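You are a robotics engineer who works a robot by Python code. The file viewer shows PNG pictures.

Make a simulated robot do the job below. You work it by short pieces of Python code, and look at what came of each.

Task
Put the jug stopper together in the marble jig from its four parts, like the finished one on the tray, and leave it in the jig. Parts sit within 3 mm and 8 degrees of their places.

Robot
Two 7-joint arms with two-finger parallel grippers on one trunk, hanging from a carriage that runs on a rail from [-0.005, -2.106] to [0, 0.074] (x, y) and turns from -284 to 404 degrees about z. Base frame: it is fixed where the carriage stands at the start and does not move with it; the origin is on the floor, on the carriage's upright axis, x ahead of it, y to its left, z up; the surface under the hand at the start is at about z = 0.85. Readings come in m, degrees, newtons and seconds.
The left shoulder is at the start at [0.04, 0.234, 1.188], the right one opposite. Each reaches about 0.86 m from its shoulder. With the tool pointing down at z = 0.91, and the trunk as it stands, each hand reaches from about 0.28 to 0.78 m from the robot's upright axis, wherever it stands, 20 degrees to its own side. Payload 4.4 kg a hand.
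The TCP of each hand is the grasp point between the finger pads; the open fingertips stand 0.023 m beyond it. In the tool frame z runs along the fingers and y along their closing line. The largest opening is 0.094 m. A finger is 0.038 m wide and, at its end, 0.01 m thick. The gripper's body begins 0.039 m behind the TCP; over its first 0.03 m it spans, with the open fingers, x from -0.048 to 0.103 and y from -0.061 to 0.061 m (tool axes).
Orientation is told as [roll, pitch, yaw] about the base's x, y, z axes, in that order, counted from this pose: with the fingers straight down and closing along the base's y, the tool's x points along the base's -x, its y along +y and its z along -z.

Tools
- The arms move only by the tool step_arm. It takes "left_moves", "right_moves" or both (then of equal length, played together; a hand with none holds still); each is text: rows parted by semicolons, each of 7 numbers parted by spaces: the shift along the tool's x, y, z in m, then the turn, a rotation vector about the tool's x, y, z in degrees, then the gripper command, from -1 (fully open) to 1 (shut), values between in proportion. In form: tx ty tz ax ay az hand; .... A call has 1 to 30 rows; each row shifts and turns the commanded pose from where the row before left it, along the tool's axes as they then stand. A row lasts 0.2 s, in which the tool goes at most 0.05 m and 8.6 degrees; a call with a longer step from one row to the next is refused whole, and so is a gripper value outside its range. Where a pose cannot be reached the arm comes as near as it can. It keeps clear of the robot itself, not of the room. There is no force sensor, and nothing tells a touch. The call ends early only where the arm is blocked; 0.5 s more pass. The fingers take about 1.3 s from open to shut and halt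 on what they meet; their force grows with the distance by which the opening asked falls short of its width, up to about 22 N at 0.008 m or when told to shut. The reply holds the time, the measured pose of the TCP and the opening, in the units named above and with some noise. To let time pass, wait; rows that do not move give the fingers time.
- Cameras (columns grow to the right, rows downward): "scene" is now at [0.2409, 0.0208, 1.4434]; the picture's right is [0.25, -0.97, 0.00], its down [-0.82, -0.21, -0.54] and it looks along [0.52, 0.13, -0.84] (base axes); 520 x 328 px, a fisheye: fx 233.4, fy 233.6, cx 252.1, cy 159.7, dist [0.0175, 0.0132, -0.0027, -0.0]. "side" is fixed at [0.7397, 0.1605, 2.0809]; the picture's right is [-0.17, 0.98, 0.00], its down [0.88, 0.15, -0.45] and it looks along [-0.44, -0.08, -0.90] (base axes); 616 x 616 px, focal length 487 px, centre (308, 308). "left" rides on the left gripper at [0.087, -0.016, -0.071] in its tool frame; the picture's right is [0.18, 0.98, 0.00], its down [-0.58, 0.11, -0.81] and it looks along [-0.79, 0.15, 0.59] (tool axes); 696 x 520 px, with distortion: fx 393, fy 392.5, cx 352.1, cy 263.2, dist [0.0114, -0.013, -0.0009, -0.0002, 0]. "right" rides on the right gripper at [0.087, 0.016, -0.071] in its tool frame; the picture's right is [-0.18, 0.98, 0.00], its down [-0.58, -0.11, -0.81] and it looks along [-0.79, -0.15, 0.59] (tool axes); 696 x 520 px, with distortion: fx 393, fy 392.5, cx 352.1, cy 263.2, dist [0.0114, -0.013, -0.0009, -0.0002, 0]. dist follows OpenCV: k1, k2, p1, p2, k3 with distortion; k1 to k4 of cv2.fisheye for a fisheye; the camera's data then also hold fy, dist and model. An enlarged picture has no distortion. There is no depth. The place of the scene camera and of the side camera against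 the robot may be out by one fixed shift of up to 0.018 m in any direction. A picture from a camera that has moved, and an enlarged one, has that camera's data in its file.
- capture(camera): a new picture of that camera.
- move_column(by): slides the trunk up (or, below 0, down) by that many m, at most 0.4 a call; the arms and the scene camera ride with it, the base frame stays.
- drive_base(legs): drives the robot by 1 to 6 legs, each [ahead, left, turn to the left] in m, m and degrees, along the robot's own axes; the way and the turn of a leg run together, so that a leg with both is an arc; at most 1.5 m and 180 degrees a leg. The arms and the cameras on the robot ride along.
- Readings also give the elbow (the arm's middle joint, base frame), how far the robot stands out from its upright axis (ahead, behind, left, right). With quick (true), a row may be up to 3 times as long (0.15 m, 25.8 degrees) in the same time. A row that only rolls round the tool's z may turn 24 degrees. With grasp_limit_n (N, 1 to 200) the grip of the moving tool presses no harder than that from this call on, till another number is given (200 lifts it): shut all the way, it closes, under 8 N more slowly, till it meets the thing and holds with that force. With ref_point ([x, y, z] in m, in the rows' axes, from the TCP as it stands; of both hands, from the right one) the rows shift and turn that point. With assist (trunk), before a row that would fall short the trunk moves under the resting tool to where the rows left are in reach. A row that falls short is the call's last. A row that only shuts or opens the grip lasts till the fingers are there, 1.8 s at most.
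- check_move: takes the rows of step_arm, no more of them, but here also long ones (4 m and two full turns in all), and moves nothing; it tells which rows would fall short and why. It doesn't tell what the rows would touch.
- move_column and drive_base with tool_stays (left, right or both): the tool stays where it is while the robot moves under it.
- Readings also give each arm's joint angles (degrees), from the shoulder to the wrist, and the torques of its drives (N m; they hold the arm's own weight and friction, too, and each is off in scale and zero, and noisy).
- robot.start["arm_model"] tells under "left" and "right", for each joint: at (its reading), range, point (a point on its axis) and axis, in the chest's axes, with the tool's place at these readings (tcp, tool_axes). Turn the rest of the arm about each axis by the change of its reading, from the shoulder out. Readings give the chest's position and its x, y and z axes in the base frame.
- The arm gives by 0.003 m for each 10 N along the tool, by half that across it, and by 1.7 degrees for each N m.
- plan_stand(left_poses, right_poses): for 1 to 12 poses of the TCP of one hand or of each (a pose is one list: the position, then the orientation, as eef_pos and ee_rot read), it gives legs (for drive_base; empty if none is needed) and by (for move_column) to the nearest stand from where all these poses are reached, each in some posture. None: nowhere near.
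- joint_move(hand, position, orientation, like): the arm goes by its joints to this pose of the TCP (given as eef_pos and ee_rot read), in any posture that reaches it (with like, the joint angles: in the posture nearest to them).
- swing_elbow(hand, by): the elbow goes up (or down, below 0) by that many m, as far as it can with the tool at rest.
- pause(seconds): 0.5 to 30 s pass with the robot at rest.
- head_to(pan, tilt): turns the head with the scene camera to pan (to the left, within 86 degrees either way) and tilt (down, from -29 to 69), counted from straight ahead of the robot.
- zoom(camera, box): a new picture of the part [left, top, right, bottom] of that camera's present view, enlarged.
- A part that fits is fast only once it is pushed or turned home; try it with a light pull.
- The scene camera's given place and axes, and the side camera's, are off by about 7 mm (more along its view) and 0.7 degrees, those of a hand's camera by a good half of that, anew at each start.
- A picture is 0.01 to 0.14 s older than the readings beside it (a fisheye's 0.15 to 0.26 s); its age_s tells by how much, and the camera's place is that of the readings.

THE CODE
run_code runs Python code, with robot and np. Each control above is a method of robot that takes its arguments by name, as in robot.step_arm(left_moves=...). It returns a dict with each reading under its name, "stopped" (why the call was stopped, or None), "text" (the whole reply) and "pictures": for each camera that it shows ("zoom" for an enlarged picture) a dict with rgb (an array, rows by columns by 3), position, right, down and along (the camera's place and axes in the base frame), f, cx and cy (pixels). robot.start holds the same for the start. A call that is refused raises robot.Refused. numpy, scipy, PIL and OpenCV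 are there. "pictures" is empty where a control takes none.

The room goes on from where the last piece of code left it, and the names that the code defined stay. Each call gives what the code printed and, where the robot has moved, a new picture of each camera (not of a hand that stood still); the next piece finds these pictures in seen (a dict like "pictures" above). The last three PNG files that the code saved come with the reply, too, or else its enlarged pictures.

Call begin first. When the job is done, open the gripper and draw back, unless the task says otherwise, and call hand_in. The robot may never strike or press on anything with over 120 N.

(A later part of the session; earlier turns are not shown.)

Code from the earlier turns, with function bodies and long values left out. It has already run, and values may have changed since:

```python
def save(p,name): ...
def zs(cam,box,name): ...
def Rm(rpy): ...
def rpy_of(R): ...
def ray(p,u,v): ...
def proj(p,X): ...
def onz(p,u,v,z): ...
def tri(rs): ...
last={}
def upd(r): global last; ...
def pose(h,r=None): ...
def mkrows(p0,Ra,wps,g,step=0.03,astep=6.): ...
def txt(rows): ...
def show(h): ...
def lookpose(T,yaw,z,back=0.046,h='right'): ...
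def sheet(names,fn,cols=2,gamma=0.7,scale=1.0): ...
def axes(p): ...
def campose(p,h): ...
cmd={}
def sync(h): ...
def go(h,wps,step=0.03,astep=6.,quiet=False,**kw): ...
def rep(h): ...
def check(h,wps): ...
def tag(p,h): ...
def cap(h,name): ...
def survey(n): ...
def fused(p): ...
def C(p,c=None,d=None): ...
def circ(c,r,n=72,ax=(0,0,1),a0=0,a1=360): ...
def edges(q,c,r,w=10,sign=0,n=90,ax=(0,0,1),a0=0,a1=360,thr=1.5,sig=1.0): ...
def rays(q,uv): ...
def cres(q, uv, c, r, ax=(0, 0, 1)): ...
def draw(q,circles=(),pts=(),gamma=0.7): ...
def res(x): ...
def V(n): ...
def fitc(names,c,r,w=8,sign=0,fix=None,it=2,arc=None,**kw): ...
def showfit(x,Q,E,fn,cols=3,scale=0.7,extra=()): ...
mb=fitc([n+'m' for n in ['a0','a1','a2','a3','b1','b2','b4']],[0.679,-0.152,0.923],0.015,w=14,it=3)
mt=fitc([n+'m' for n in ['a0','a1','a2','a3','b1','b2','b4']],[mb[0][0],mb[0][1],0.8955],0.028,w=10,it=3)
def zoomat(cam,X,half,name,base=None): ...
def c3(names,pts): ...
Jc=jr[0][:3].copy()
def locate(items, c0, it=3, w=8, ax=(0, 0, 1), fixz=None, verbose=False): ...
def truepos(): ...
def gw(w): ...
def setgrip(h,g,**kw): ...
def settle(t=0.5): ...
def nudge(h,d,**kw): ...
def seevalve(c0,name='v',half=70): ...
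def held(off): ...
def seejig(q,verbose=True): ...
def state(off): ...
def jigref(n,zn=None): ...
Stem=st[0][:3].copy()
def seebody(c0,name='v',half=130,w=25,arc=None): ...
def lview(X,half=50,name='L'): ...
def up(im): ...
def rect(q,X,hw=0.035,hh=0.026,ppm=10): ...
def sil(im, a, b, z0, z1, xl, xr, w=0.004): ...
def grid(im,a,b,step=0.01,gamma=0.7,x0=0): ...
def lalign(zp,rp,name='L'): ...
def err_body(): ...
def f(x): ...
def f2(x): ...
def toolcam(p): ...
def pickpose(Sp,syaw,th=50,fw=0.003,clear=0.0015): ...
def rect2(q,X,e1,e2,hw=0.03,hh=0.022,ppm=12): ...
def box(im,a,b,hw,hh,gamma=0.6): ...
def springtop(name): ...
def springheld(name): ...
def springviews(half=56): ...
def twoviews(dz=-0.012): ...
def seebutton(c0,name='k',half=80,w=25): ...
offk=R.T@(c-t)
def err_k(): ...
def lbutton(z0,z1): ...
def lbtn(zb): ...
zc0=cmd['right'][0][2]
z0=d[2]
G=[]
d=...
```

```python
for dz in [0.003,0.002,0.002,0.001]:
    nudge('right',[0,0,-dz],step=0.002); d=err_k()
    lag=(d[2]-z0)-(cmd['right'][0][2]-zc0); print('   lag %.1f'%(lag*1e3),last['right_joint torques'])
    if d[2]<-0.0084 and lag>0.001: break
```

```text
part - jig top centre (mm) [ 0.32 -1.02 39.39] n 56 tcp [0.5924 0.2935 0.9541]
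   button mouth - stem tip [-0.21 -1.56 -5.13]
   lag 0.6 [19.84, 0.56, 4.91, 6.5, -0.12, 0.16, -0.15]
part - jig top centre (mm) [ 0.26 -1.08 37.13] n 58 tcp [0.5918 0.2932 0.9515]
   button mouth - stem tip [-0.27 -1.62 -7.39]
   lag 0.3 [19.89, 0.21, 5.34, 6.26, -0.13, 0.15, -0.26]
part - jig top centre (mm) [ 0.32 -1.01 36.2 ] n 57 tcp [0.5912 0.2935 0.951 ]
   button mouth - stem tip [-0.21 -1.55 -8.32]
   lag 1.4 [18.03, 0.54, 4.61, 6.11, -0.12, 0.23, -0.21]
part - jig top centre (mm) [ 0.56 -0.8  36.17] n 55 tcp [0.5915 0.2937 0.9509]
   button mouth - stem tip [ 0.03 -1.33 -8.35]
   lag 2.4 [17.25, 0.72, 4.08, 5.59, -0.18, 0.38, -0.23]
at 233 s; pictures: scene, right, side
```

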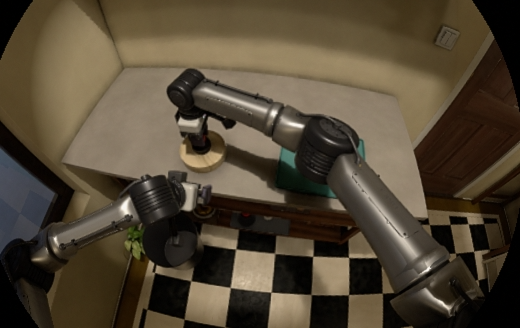

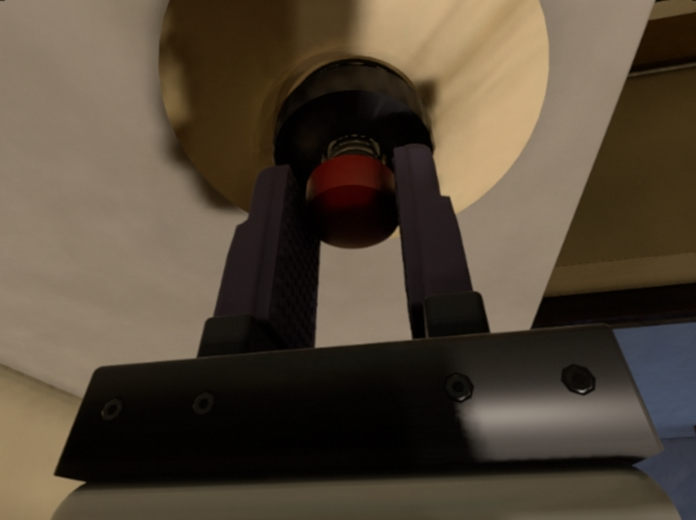

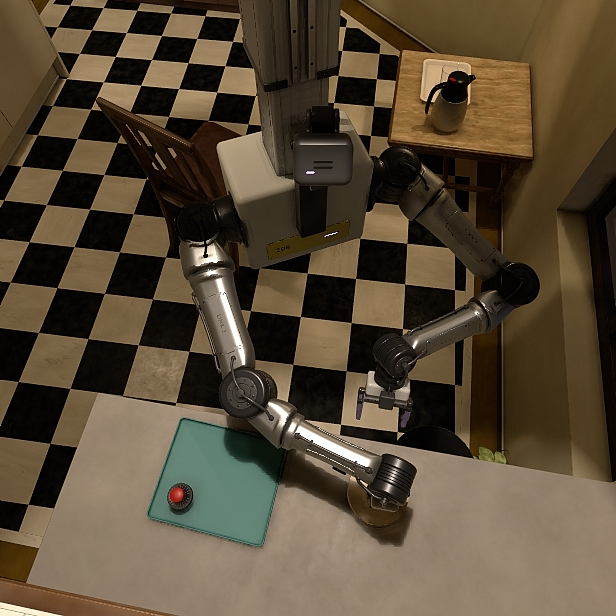

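```python
nudge('right',[0,0,0.0015])
setgrip('right',gw(0.05)); setgrip('right',-1.0)
nudge('right',[0,0,0.06],step=0.015)
for n,y in [('g0',90),('g1',155),('g2',25)]:
    go('right',[lookpose(Jc,y,1.0,back=0.035)],quiet=True); settle()
    b_=cap('right',n); zoomat('right',[Jc[0],Jc[1],0.918],90,n+'j',b_); jigref(n)
N=['g0j','g1j','g2j']
ft=fitc(N,Jc+[0.0005,0.0004,0.0484],0.0149,w=12,it=3,thr=0.7)
fb=fitc(N,Jc+[0.0005,0.0004,0.0212],0.028,w=10,it=3,thr=0.7)
print('button top - jig',(ft[0][:3]-Jc)*1000,'body top - jig',(fb[0][:3]-Jc)*1000,'button - body',(ft[0][:3]-fb[0][:3])*1000,'model',(mb[0][:3]-mt[0][:3])*1000)
L=lview(Stem-[0,0,0.015],60); im,r,a,b=rect(L,Stem-[0,0,0.015],hh=0.03)
sheet([draw(V(n),[(ft[0][:3],ft[0][3]),(fb[0][:3],fb[0][3])]) for n in N]+[grid(im,a,b,step=0.005,x0=0.0036)],'z1.png',gamma=1)
```

```text
width 0.0503 None
width 0.0938 None
g0 shift [-0.05 -2.01  0.44] 91
g1 shift [ 1.31 -0.62  0.59] 94
g2 shift [ 0.44 -1.41  0.49] 91
circle [0.5926 0.2927 0.9373] r 0.0150 n 267 med 0.07
circle [0.5922 0.2934 0.9099] r 0.0281 n 225 med 0.10
button top - jig [ 0.7059 -0.3239 48.3288] body top - jig [ 0.2622  0.4037 21.0219] button - body [ 0.4436 -0.7276 27.3069] model [-0.0044  0.0019 27.0807]
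at 248 s; pictures: scene, right, side, z1.png
```

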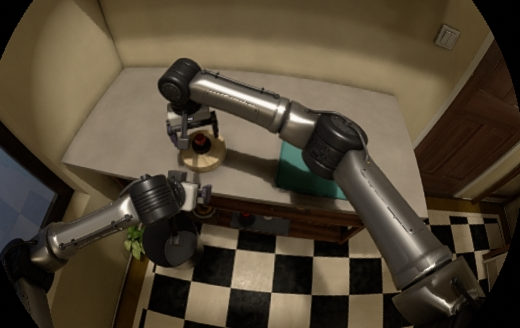

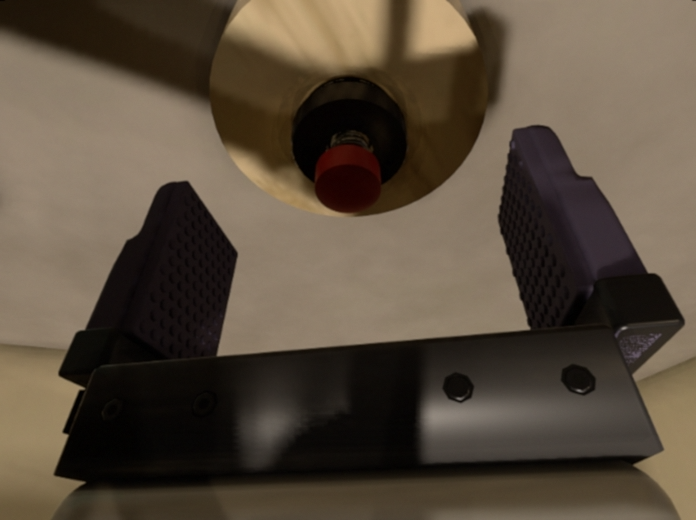

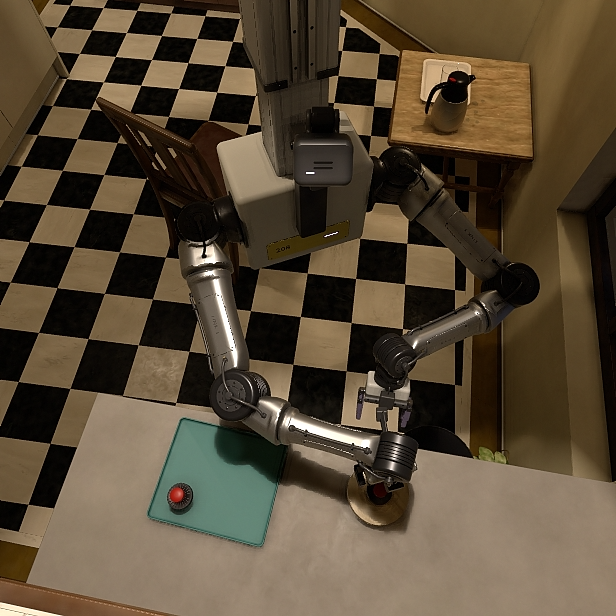

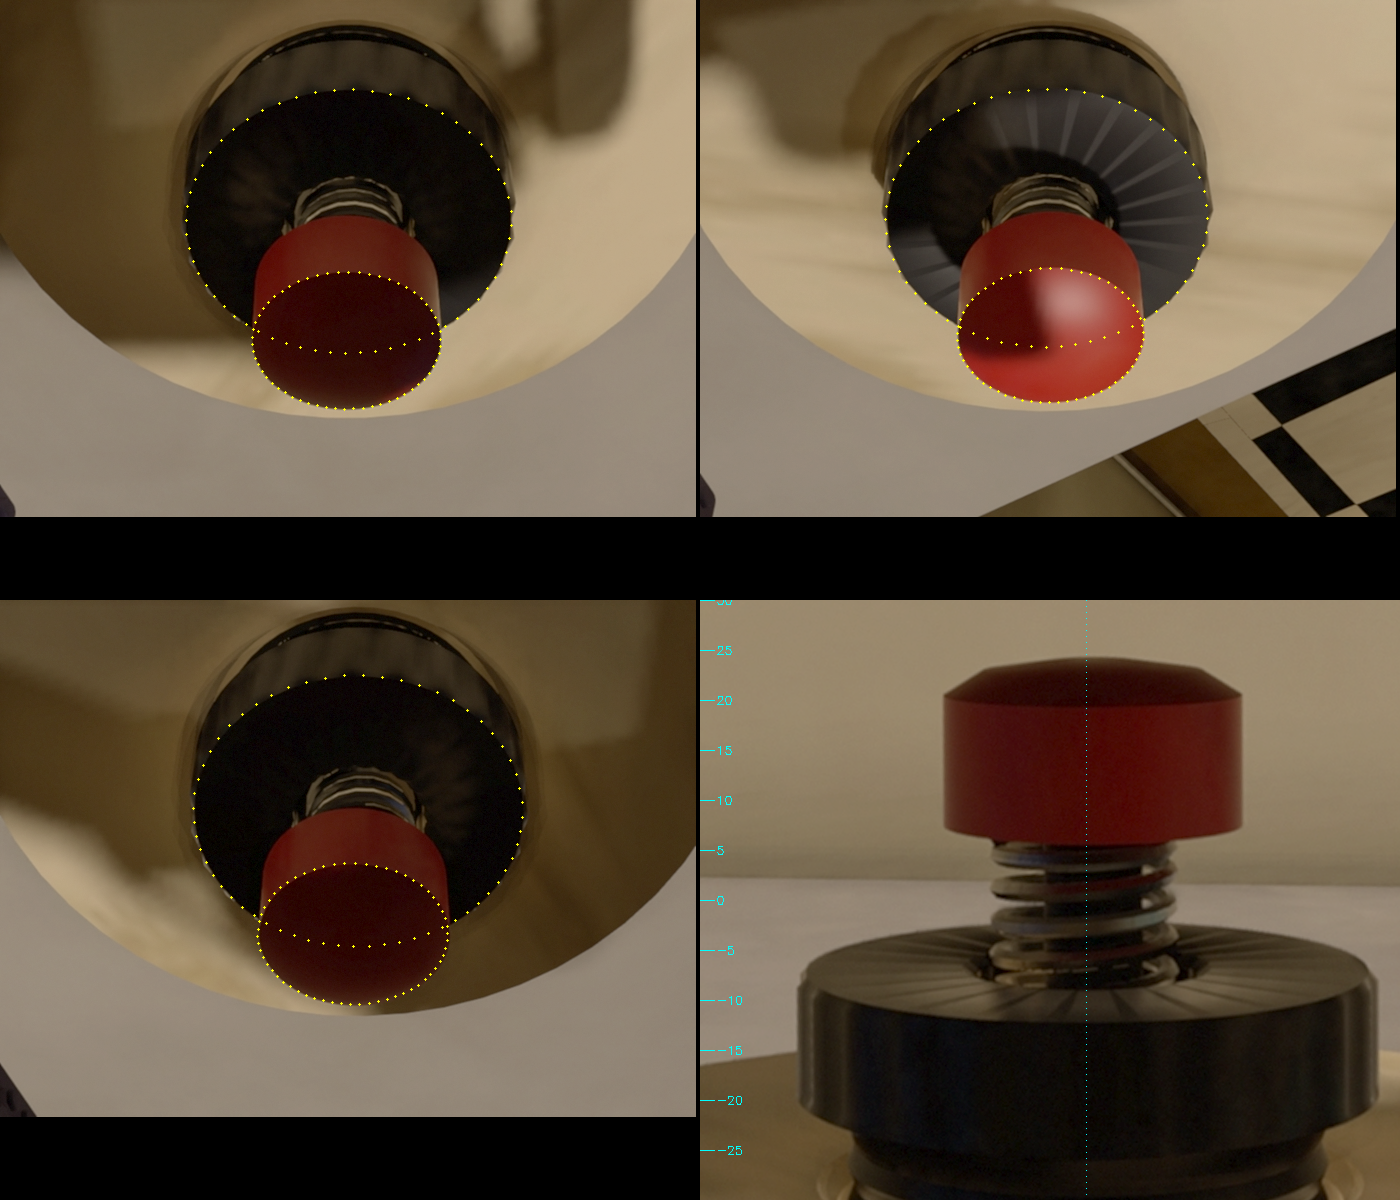

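```python
p=cmd['right'][0]
go('right',[(np.array([p[0]+0.01,p[1]-0.02,1.06]),Rm([0,0,40])),(np.array([0.53,0.0,1.10]),Rm([0,0,30]))])
go('left',[(np.array([0.38,0.33,1.02]),Rm([0,-25,5])),(np.array([0.32,0.45,1.10]),Rm([0,-5,20]))])
settle(1.0)
a1=zoomat('side',[0.59,0.295,0.9],60,'t'); a2=zoomat('side',[0.68,-0.1,0.88],90,'t2')
sheet([a1['rgb'],a2['rgb']],'z1.png',gamma=0.8)
```

```text
right cmd [0.53 0.   1.1 ] [ 0.  0. 30.] w 0.0938 q [88.2, 54.6, -75.1, 115.1, 94.8, -102.6, 60.8] chest 1.1855
   read-cmd [ 1.8  2.5 -1.9] [ 0.   0.  -0.4]  cam-cmd [ 0.4  1.7 -2. ] [-0.02 -0.03 -0.36]
left cmd [0.32 0.45 1.1 ] [ 0. -5. 20.] w 0.0943 q [88.7, 49.5, -75.0, 111.1, 90.1, -99.9, 51.4] chest 1.1836
   read-cmd [-2.1 -2.7  2. ] [-0.05 -0.44 -0.32]  cam-cmd [-0.7 -2.3  0.5] [-0.   -0.35 -0.11]
at 255 s; pictures: scene, right, left, side, z1.png
```

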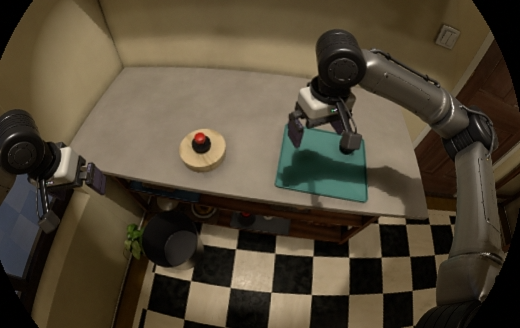

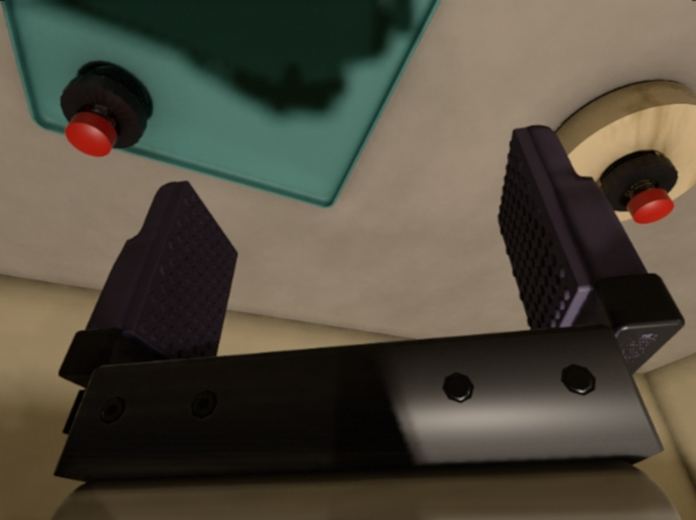

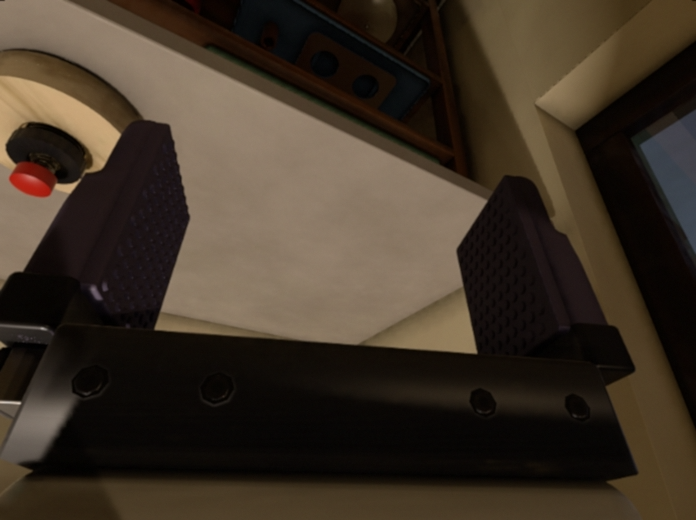

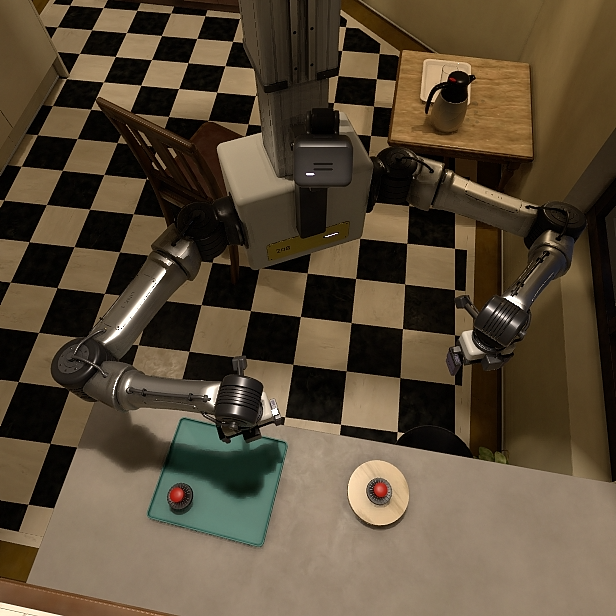

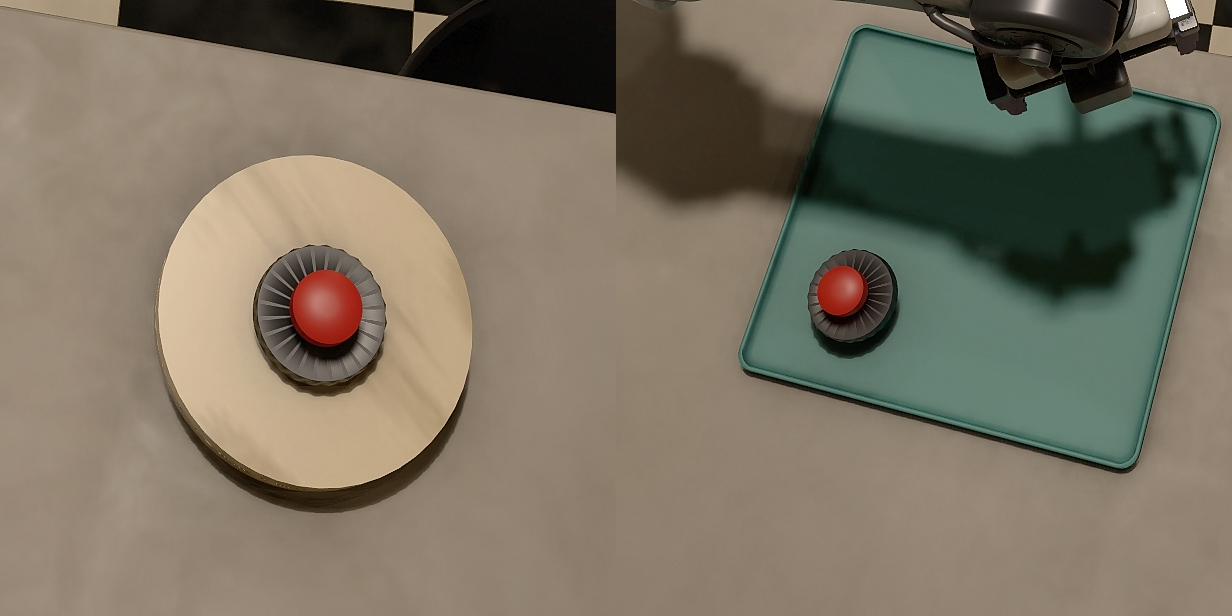

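Request:
hand_in()

```text
Handed in.
```

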